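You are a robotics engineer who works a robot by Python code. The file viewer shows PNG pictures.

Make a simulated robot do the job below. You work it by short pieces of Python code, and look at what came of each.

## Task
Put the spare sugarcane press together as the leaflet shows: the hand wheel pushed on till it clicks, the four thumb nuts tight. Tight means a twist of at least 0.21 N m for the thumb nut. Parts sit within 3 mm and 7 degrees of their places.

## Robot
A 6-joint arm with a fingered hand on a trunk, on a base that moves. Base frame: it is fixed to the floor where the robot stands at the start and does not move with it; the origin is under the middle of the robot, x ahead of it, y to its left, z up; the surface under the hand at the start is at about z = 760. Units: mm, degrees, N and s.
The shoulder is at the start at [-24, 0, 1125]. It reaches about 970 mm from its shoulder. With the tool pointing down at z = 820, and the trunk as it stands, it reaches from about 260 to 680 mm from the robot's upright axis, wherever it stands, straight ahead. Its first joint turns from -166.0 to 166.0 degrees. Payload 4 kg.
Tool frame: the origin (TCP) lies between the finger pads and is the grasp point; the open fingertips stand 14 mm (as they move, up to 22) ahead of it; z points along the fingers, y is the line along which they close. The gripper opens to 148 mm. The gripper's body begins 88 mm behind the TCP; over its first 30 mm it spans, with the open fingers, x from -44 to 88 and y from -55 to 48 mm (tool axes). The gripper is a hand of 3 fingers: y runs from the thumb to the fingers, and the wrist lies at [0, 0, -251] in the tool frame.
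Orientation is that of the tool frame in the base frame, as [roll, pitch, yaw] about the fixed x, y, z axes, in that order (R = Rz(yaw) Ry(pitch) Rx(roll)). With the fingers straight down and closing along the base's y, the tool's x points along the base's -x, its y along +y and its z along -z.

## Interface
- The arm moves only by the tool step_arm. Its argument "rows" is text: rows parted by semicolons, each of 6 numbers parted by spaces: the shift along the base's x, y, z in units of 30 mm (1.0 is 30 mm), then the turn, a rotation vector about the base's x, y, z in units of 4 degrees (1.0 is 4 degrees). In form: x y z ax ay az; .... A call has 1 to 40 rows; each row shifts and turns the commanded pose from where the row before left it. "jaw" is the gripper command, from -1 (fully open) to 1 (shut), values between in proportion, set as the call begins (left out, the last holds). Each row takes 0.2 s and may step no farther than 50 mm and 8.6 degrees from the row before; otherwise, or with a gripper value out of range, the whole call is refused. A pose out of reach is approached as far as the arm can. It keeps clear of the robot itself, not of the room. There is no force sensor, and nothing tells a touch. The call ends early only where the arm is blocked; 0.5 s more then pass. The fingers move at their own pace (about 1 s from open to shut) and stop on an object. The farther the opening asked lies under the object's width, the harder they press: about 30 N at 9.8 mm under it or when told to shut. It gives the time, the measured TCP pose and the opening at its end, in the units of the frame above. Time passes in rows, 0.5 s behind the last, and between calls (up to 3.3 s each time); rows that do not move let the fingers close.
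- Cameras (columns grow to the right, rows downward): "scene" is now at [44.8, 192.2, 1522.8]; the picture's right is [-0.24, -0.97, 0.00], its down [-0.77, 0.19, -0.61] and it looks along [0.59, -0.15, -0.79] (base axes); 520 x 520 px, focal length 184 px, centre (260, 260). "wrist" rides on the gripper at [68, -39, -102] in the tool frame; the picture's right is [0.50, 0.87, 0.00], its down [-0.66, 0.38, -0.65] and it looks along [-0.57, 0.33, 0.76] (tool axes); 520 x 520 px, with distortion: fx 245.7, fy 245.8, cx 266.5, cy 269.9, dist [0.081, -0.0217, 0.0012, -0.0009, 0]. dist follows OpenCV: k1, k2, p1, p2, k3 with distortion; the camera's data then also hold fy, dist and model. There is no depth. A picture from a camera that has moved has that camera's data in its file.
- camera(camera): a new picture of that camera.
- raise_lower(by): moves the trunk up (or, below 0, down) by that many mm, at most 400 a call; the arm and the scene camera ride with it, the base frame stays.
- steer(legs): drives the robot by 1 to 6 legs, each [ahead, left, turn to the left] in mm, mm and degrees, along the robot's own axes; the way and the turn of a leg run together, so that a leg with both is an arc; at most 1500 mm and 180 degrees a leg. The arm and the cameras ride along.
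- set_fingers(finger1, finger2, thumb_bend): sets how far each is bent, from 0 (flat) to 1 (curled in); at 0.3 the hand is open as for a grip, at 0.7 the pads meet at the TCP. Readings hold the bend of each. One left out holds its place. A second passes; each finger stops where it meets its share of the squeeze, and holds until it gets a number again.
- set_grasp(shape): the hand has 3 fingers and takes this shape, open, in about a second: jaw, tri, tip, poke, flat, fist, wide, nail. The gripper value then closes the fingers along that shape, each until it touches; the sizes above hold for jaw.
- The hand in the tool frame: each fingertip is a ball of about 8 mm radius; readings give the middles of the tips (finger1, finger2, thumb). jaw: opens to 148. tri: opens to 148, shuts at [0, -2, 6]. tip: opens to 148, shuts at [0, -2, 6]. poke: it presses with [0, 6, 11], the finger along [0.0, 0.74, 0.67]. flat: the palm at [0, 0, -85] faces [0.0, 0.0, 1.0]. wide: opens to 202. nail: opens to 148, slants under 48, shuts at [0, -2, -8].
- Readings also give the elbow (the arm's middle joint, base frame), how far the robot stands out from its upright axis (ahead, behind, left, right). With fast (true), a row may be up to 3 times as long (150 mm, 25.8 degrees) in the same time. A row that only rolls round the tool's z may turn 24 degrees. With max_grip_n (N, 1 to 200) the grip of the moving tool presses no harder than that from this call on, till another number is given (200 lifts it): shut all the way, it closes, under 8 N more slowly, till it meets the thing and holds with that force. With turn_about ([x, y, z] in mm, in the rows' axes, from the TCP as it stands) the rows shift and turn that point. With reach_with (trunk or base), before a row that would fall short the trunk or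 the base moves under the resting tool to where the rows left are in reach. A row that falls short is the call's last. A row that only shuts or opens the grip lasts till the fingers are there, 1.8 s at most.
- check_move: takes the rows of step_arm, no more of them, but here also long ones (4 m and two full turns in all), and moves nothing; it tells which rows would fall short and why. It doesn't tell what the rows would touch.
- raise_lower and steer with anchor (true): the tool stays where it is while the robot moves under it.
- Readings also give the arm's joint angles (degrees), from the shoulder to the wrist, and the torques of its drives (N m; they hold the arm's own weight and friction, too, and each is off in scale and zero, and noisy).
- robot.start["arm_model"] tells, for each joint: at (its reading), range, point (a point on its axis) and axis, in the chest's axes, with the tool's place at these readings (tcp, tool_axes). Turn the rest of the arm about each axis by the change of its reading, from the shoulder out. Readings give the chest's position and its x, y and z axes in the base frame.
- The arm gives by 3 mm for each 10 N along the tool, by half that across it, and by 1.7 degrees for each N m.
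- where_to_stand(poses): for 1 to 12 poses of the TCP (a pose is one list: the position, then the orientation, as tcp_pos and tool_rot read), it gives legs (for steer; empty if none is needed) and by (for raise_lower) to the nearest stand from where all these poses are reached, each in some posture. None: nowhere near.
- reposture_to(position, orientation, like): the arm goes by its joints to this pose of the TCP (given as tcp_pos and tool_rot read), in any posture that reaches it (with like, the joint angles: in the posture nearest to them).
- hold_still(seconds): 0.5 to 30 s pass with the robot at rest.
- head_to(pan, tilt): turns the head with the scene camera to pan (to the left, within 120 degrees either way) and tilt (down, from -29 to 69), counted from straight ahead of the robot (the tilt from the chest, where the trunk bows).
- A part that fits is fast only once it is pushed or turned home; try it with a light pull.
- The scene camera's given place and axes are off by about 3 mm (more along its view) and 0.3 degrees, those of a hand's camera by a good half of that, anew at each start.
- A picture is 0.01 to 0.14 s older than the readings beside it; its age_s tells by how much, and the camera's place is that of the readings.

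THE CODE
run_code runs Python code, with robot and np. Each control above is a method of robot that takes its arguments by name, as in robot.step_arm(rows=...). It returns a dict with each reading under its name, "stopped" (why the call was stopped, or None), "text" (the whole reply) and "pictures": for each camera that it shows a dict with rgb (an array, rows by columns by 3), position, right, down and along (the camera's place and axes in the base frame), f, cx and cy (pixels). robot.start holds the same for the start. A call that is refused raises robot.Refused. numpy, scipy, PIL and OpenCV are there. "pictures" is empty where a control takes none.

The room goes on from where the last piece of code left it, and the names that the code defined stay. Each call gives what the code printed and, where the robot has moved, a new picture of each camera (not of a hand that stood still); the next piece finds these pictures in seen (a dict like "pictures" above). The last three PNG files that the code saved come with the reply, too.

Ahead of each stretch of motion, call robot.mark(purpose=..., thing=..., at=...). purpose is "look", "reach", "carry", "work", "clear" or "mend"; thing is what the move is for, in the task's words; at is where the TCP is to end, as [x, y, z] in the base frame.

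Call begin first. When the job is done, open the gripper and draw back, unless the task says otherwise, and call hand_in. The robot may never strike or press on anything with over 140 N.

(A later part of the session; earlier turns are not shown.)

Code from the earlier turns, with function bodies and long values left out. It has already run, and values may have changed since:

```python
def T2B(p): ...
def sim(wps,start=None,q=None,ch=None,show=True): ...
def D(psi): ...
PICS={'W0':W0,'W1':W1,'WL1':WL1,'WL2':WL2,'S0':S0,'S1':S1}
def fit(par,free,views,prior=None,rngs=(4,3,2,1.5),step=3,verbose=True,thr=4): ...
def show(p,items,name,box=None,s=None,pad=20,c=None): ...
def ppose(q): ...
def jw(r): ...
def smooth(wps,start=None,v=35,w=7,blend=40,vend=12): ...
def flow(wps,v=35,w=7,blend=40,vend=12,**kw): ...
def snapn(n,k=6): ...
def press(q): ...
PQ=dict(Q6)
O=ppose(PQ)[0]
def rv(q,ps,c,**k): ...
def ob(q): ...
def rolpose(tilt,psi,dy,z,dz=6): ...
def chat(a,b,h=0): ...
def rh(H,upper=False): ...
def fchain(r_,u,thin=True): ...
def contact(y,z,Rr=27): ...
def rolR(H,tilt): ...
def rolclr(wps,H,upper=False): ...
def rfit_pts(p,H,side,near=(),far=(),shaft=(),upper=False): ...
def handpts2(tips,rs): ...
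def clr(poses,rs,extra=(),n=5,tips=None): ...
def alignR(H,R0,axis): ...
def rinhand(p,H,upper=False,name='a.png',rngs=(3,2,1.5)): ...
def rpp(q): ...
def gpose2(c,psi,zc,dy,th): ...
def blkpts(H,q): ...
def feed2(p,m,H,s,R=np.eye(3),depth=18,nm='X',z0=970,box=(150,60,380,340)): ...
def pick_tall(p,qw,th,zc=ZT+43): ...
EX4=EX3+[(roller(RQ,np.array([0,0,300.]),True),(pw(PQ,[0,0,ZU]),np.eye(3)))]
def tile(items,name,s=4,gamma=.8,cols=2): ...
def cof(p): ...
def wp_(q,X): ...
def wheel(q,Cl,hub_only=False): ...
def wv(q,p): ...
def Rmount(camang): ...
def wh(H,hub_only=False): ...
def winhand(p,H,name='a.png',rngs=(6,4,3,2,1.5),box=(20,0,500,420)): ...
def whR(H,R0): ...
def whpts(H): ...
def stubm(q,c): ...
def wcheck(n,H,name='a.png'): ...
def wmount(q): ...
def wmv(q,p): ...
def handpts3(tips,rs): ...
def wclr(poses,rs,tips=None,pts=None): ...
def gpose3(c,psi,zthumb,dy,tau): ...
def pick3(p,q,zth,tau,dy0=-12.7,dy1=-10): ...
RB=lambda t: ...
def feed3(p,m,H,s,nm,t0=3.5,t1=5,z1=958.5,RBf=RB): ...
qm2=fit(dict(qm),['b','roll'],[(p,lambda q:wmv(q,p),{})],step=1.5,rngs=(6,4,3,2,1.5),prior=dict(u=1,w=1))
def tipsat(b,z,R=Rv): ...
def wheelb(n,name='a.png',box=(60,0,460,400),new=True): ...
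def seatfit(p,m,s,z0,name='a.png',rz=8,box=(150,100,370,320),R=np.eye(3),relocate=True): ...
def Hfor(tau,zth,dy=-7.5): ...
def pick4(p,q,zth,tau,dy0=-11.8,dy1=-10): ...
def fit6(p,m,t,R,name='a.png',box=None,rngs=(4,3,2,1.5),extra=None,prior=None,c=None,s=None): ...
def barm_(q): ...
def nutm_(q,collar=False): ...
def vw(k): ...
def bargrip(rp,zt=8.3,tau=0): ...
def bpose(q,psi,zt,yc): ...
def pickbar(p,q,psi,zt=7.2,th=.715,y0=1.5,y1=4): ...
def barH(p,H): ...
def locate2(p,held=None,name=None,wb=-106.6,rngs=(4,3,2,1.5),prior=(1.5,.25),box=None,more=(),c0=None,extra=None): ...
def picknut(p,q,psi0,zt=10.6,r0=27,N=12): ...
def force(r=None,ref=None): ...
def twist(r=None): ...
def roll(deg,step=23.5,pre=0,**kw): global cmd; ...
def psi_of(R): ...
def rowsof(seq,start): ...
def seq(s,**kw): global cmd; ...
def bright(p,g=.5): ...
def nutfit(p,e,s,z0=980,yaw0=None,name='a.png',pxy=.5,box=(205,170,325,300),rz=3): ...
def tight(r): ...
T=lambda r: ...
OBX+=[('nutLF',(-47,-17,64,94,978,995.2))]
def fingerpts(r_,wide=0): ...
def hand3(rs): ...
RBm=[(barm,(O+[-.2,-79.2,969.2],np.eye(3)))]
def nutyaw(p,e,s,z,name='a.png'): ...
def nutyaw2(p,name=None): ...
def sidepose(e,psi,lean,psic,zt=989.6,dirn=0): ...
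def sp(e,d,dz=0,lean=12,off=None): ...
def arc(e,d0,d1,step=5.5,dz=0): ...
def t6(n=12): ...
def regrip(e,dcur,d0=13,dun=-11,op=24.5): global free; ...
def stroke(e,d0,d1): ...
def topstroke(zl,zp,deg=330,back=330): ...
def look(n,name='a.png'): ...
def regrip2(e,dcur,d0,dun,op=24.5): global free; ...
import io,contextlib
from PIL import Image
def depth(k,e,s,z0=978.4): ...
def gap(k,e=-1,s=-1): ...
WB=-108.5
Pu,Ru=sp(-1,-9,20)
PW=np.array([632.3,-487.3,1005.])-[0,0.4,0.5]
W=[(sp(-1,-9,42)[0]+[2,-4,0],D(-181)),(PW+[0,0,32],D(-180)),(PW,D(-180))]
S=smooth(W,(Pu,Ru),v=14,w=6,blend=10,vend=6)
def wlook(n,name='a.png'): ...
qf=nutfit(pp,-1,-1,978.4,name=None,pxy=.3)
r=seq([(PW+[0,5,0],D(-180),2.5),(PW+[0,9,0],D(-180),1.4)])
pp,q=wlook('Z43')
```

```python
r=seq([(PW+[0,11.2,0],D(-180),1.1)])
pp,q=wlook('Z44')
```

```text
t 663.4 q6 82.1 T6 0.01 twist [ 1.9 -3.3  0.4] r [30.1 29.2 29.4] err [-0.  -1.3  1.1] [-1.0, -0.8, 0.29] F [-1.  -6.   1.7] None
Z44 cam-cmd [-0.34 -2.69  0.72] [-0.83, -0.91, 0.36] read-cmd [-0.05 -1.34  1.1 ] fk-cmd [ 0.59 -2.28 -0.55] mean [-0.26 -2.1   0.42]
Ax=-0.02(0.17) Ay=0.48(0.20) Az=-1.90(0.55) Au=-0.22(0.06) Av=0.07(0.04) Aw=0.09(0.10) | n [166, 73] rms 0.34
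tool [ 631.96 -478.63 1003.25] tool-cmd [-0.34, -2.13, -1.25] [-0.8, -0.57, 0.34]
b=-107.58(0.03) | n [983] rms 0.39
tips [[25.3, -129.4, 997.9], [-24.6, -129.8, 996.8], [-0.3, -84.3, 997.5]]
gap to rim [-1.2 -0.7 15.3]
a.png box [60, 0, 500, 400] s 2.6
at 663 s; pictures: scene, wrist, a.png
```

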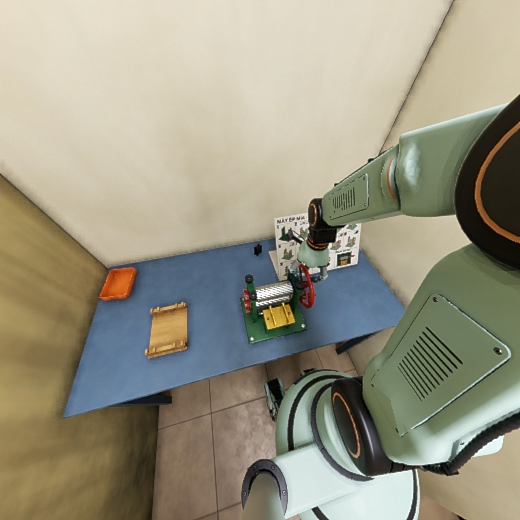

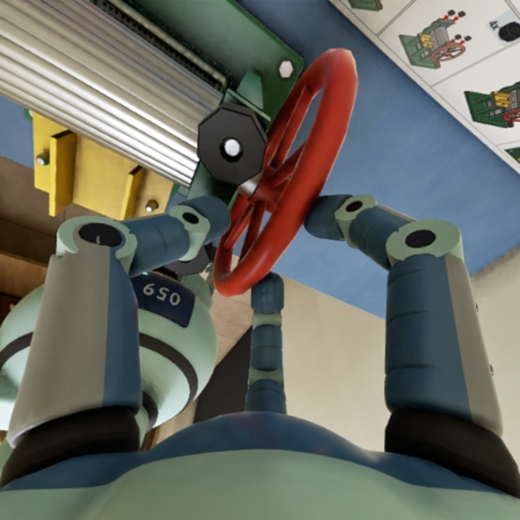

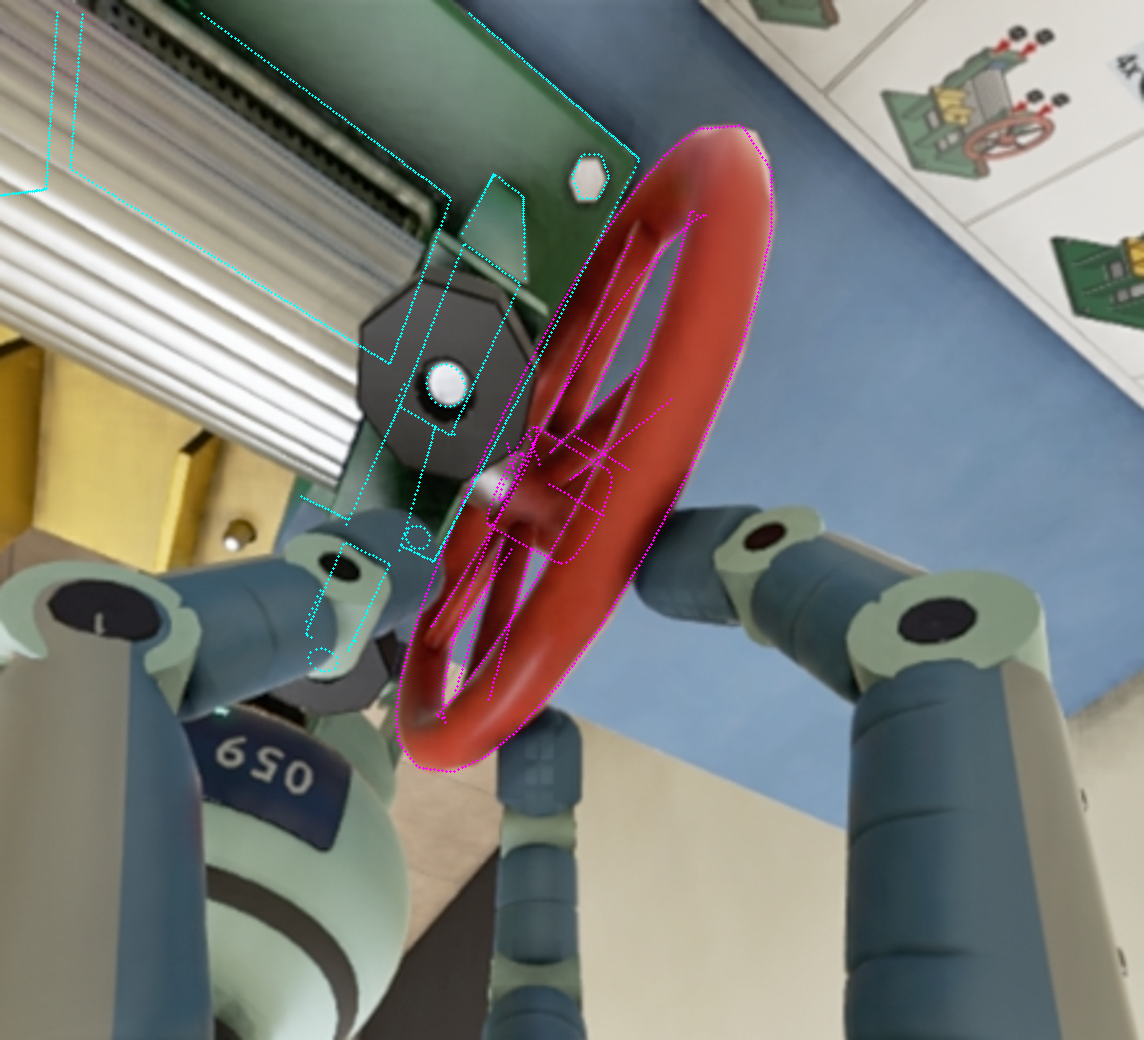

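```python
r=seq([(PW+[0,13.7,0],D(-180),1.25)])
pp,q=wlook('Z45')
for k in ['Z42','Z43','Z44','Z45']:
    pq=bright(PICS[k],.8)
    with contextlib.redirect_stdout(io.StringIO()):
        locate2(pq,None,None,wb=None,more=RBm,extra=EX4)
        q=fit(dict(qm2,b=WB),['b','u','w'],[(pq,lambda q:wmv(q,pq),{})],step=1.5,rngs=(5,4,3,2,1.5))
    print(k,{a:round(float(b),2) for a,b in q.items()})
```

```text
t 664.1 q6 82.6 T6 0.01 twist [ 2.  -2.2  0.4] r [29.5 28.9 29.4] err [-0.6 -3.6  0.1] [-1.0, -0.9, 0.29] F [-0.8 -7.   2.2] None
Z45 cam-cmd [ 0.13 -2.6   1.62] [-0.92, -0.88, 0.26] read-cmd [-0.59 -3.57  0.1 ] fk-cmd [ 0.12 -3.38 -0.39] mean [-0.45 -3.18  0.44]
Ax=0.33(0.15) Ay=1.37(0.18) Az=-0.72(0.45) Au=-0.25(0.05) Av=0.05(0.03) Aw=-0.05(0.09) | n [158, 75] rms 0.33
tool [ 632.06 -476.21 1004.44] tool-cmd [-0.24, -2.21, -0.06] [-0.9, -0.56, 0.13]
b=-104.68(0.03) | n [946] rms 0.39
tips [[24.9, -126.8, 998.6], [-24.7, -126.7, 998.7], [-0.1, -81.9, 998.7]]
gap to rim [-1.  -1.1 14.6]
a.png box [60, 0, 500, 400] s 2.6
Z42 {'a': -0.1, 'b': -108.41, 'z': 923.52, 'roll': 98.46, 'u': -0.41, 'w': -0.12}
Z43 {'a': -0.1, 'b': -107.56, 'z': 923.52, 'roll': 98.46, 'u': -0.04, 'w': 0.24}
Z44 {'a': -0.1, 'b': -107.49, 'z': 923.52, 'roll': 98.46, 'u': -0.05, 'w': -0.13}
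Z45 {'a': -0.1, 'b': -104.77, 'z': 923.52, 'roll': 98.46, 'u': -0.04, 'w': -0.24}
at 664 s; pictures: scene, wrist, a.png
```

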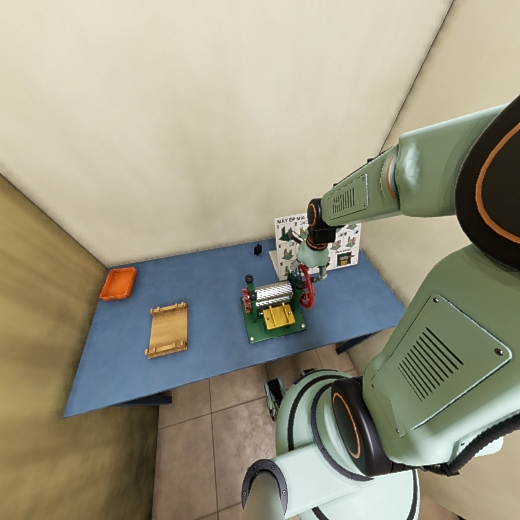

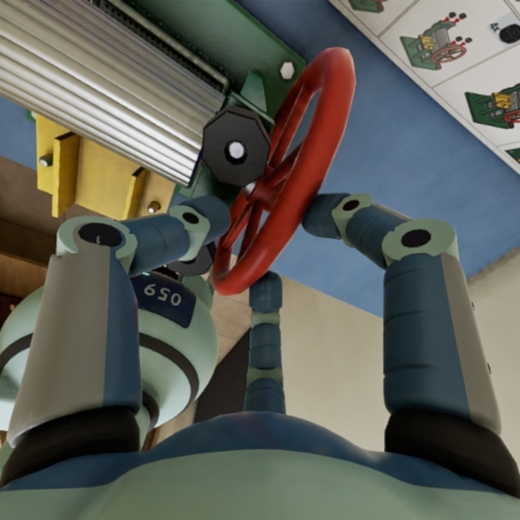

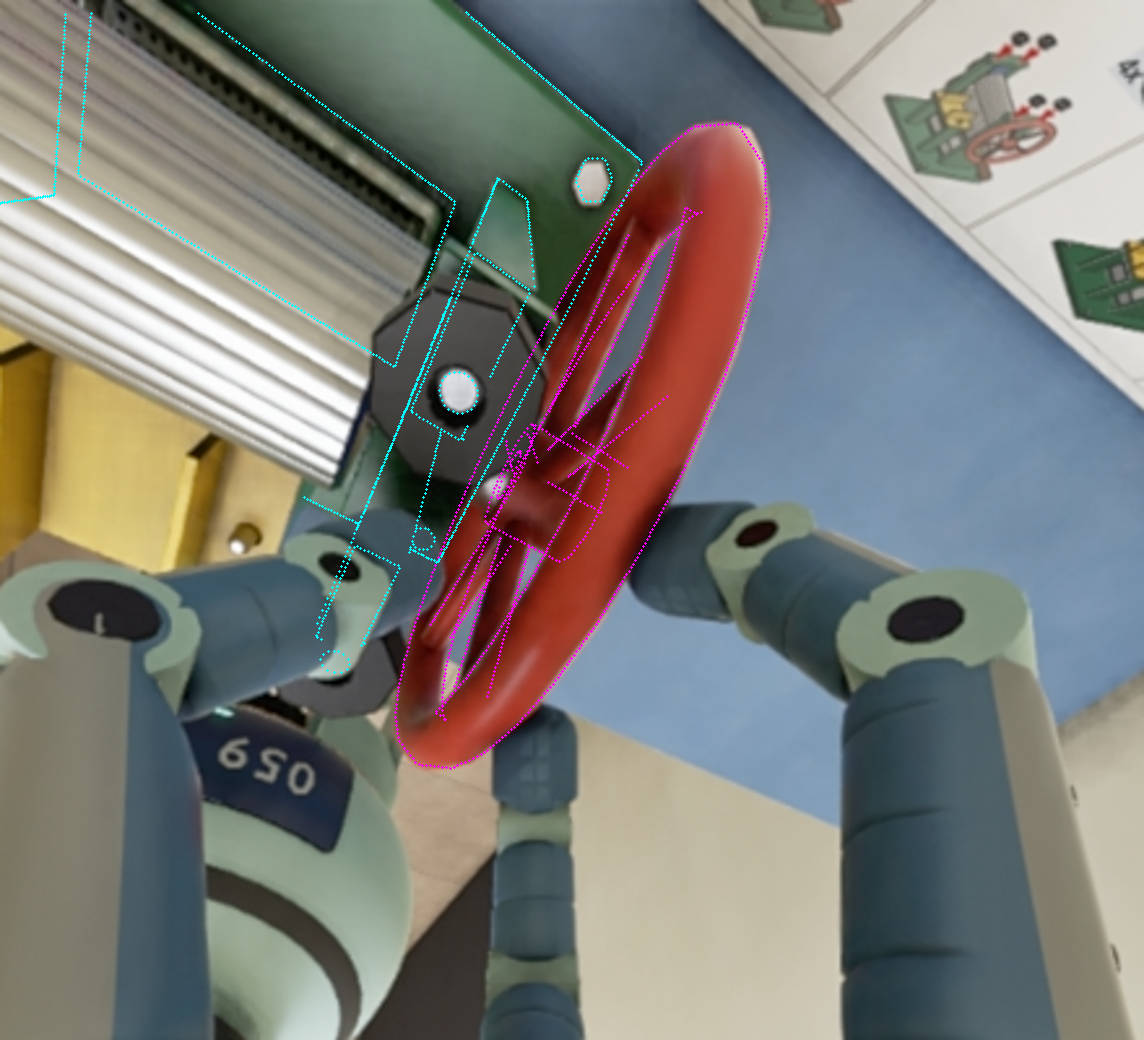

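```python
WB=-105.3
robot.mark(purpose='clear',thing='hand wheel',at=T2B(PW+[0,4,70]).tolist())
r=flow([(PW+[0,4,2],D(-180)),(PW+[0,4,70],D(-180))],v=25,blend=3,vend=5)
pp,q=wlook('Z46')
p=PICS['Z46']
for e in (1,-1):
    qf=nutfit(pp,e,-1,978.4,name=None,pxy=.5);print(qf)
show(bright(p,.7),[],'b.png',box=(0,0,360,300),s=4)
```

```text
t 666.0 tcpT [ 630.02 -483.54 1074.7 ] rotT [179.1  -0.8   0.3] w 42.2 J [8.8, -3.8, 0.0, 122.1, 0.5, 53.2, 80.7] base [ 288.68 -428.01] 16.5 chest [ 236.67 -427.02 1128.6 ] [-275.0, 42.0]
  err [-2.28  0.16  0.2 ] [-0.9  -0.8   0.29]
Z46 cam-cmd [-0.5   0.71  0.79] [-0.85, -0.85, 0.27] read-cmd [-2.28  0.16  0.2 ] fk-cmd [-1.13  0.86 -0.71] mean [-1.64  0.58  0.1 ]
Ax=0.81(0.24) Ay=-0.17(0.22) Az=-1.85(0.41) Au=-0.15(0.05) Av=0.04(0.04) Aw=-0.18(0.05) | n [194, 83] rms 0.36
tool [ 631.28 -483.35 1072.89] tool-cmd [-1.02, 0.35, -1.61] [-0.75, -0.55, 0.01]
b=-104.33(0.04) | n [770] rms 0.36
tips [[23.3, -132.4, 1067.9], [-25.5, -133.8, 1067.2], [-0.8, -89.0, 1067.2]]
gap to rim [54.2 54.3 52.4]
a.png box [60, 0, 500, 400] s 2.6
a=664.46(0.08) b=-444.17(0.05) z=980.34(0.44) yaw=15.97(0.55) | n [303] rms 0.35
{'a': np.float64(664.4608788038322), 'b': np.float64(-444.1650815404885), 'z': np.float64(980.3352435166034), 'yaw': np.float64(15.965421316727278)}
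a=600.31(0.38) b=-443.58(0.09) z=979.36(0.82) yaw=-6.84(0.74) | n [177] rms 0.32
{'a': np.float64(600.3103198019037), 'b': np.float64(-443.58494221957505), 'z': np.float64(979.3598024739133), 'yaw': np.float64(-6.841791415779191)}
b.png box [0, 0, 360, 300] s 4
at 666 s; pictures: scene, wrist, a.png, b.png
```

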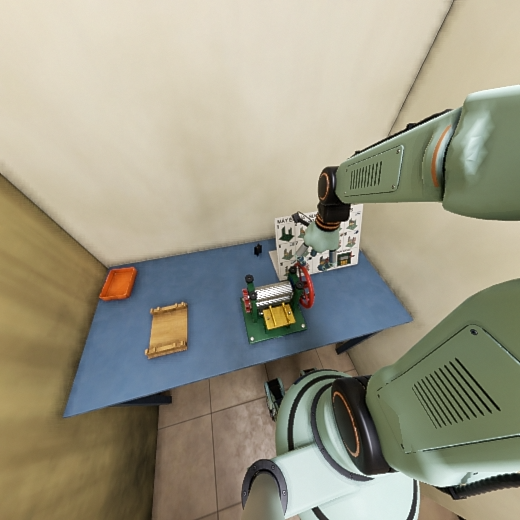

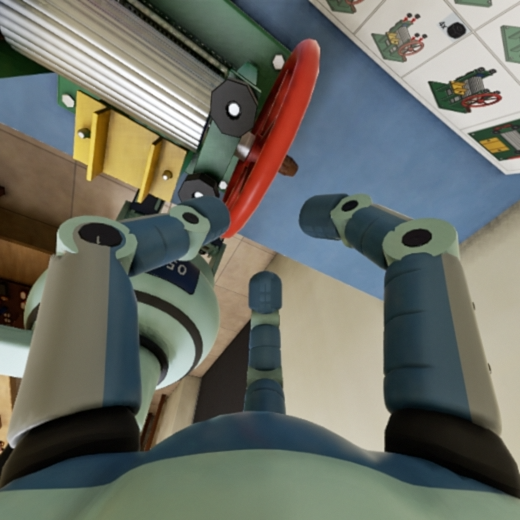

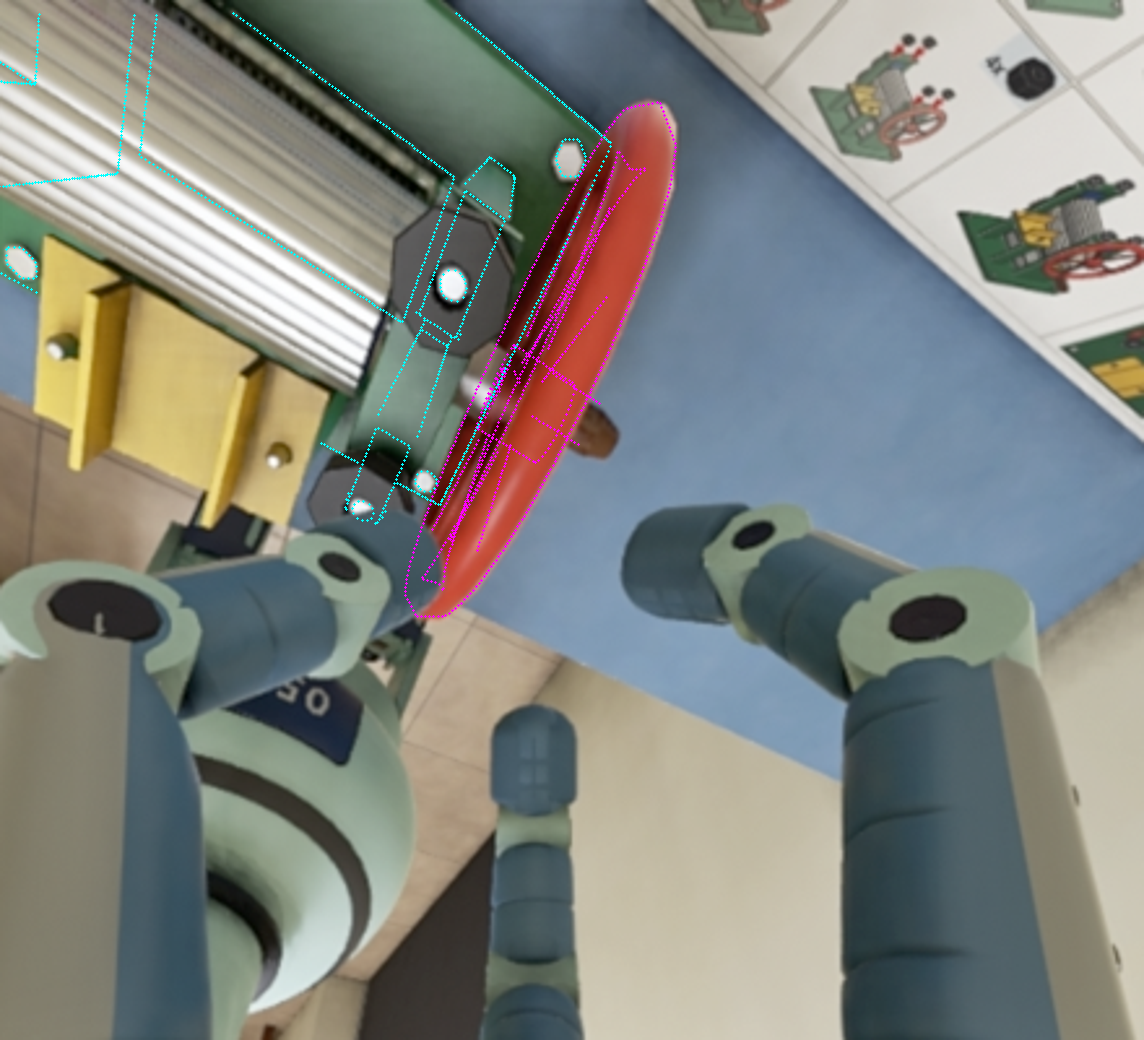

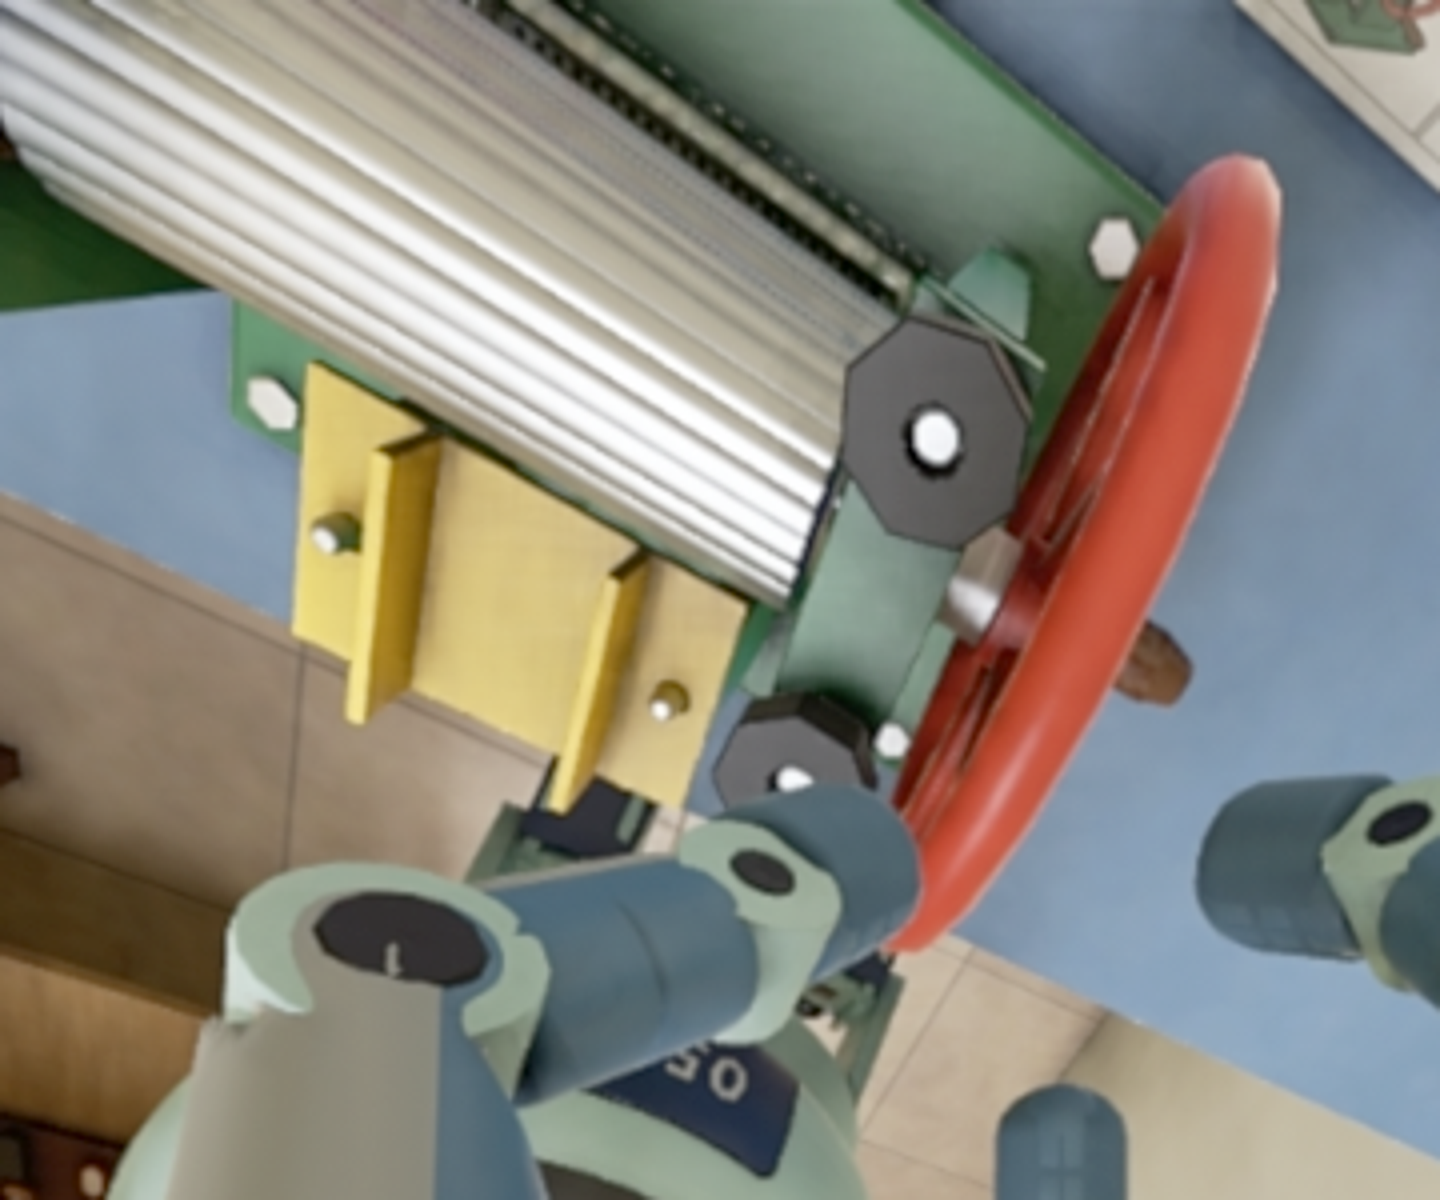

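```python
PE=np.array([560,-500,1170.])
sim([(PE,D(-180))])
robot.mark(purpose='clear',thing='sugarcane press',at=T2B(PE).tolist())
r=flow([(PE,D(-180))],v=35,jaw=-1,max_grip_n=200)
p=snapn('Z47',4)
show(bright(p,.8),[],'a.png',box=(0,0,400,260),s=3.5)
acc=np.mean([robot.camera(camera='scene')['pictures']['scene']['rgb'].astype(float) for i in range(4)],0).astype(np.uint8)
Image.fromarray(acc[195:385,85:385]).resize((1500,950),Image.LANCZOS).save('b.png')
```

```text
[ 560. -500. 1170.] [ 16.06 -18.64 120.64   2.23  70.72  73.26] 
t 667.9 tcpT [ 558.34 -499.41 1170.7 ] rotT [179.1  -0.9   0.3] w 148.0 J [15.5, -19.7, 0.0, 121.7, 1.5, 69.7, 73.9] base [ 288.59 -427.98] 16.5 chest [ 236.86 -427.08 1128.6 ] [-275.0, 42.0]
  err [-1.66  0.59  0.7 ] [-0.9  -0.9   0.29]
Z47 cam-cmd [-0.63  0.23  0.87] [-0.87, -0.89, 0.35] read-cmd [-1.66  0.59  0.7 ] fk-cmd [-2.31  0.42 -0.82] mean [-1.87  0.41  0.25]
a.png box [0, 0, 400, 260] s 3.5
at 668 s; pictures: scene, wrist, a.png, b.png
```

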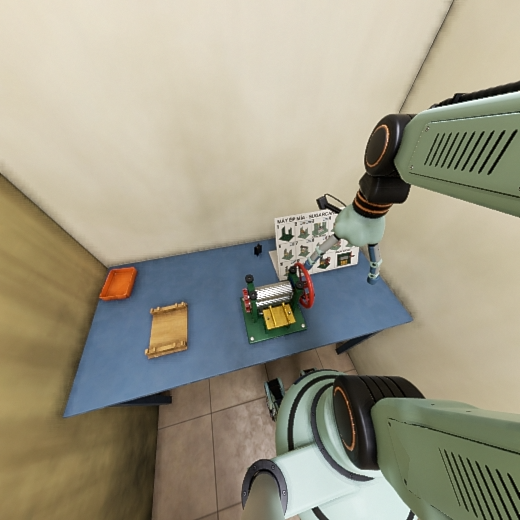

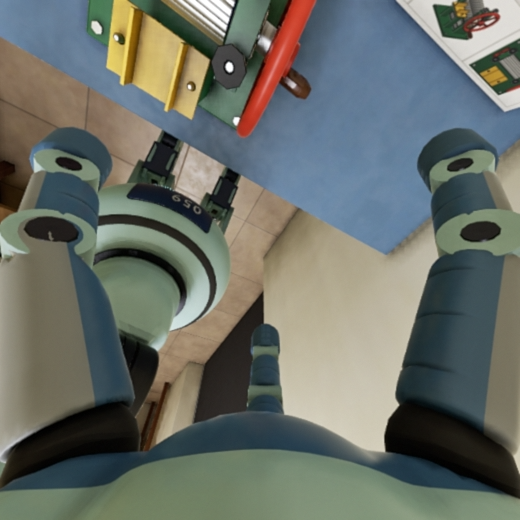

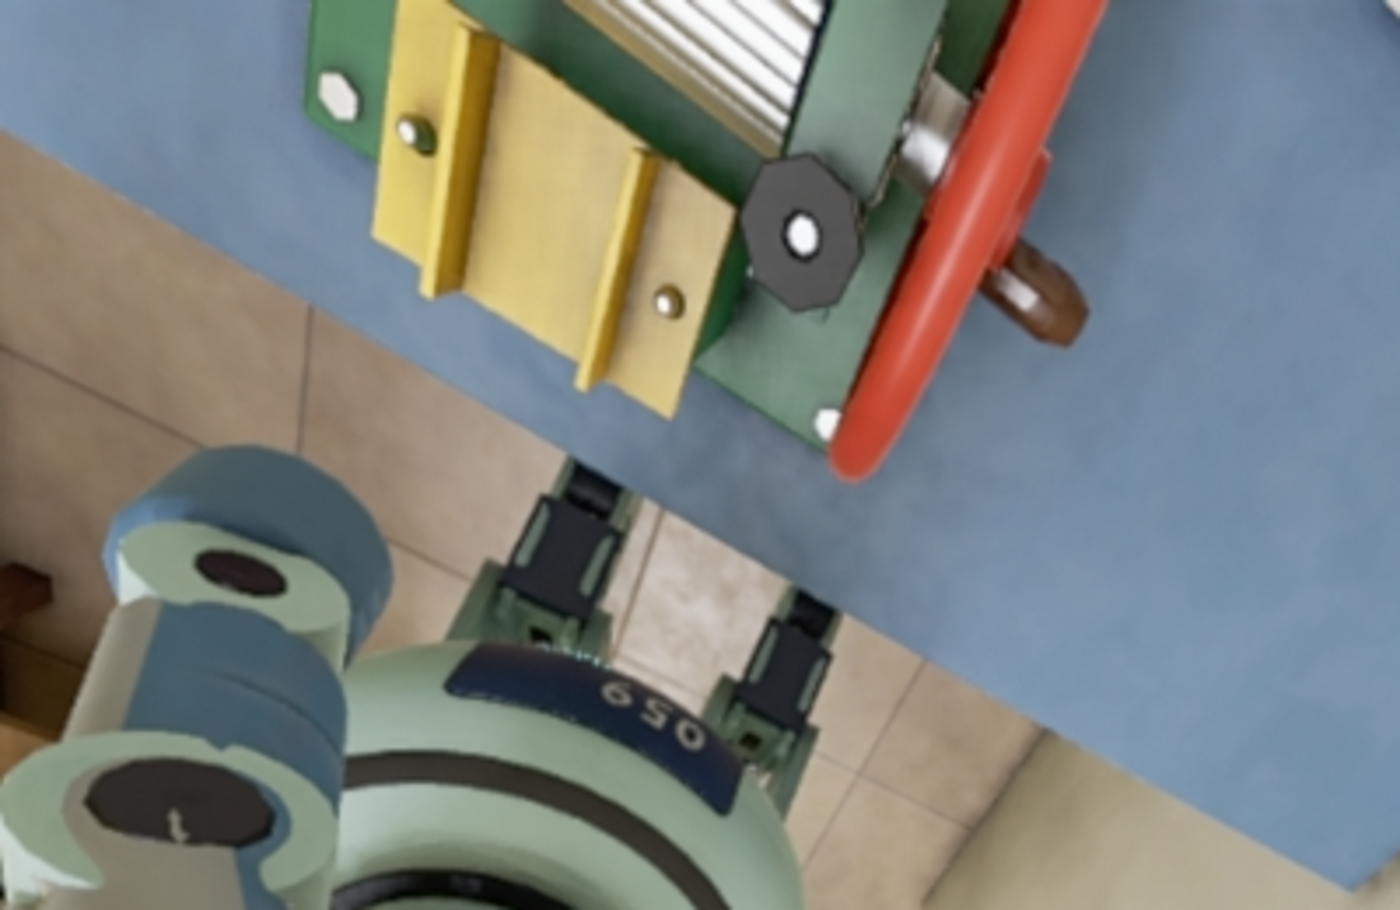

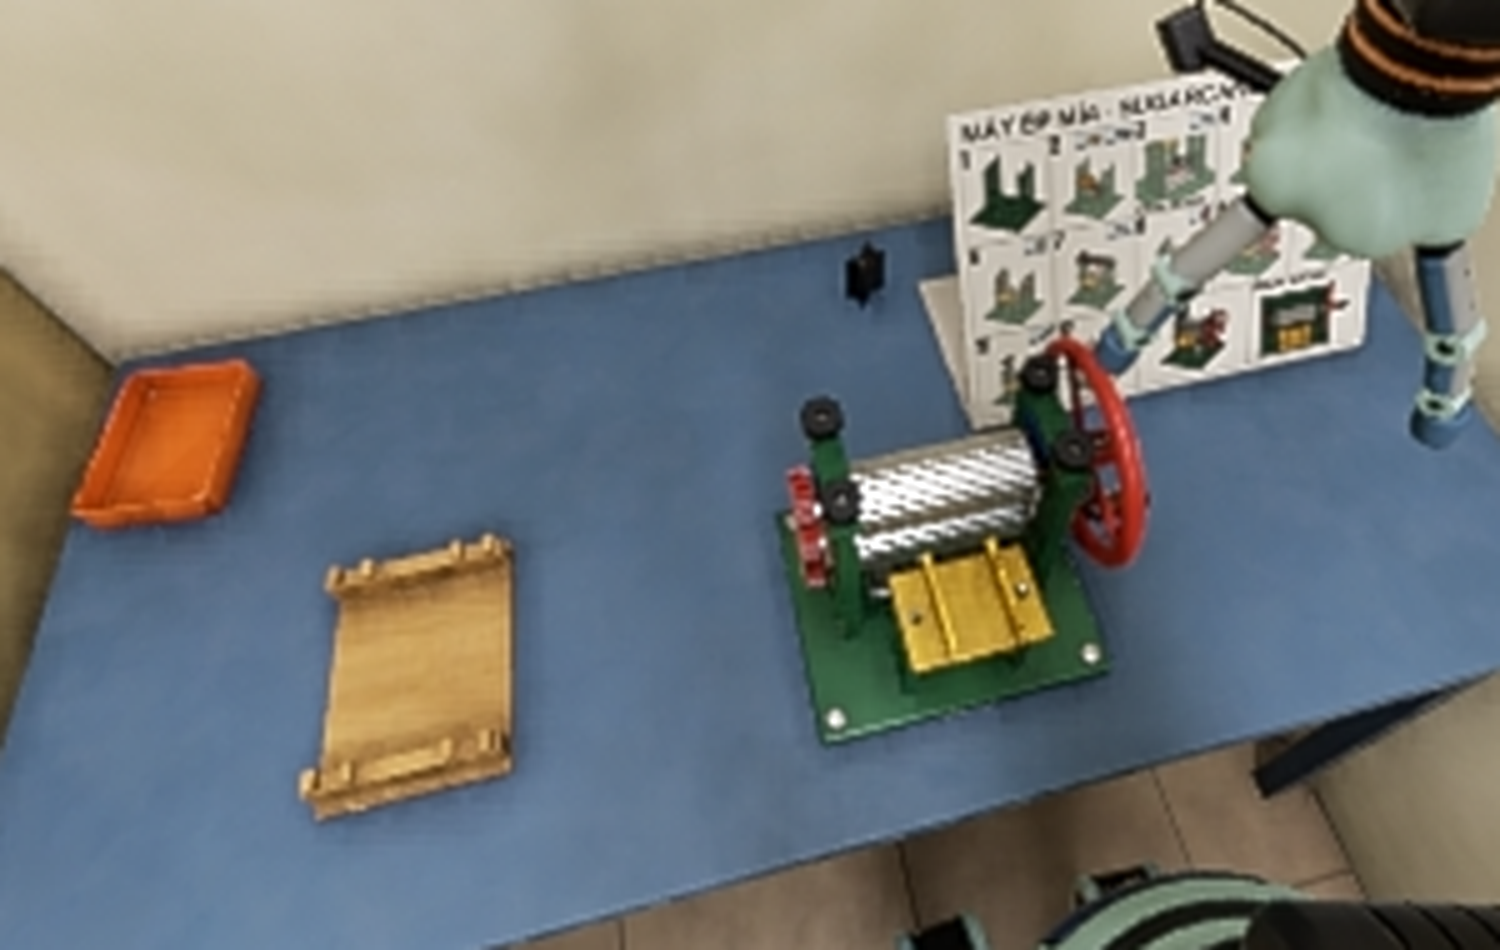

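Request:
hand_in()

```text
Handed in.
```

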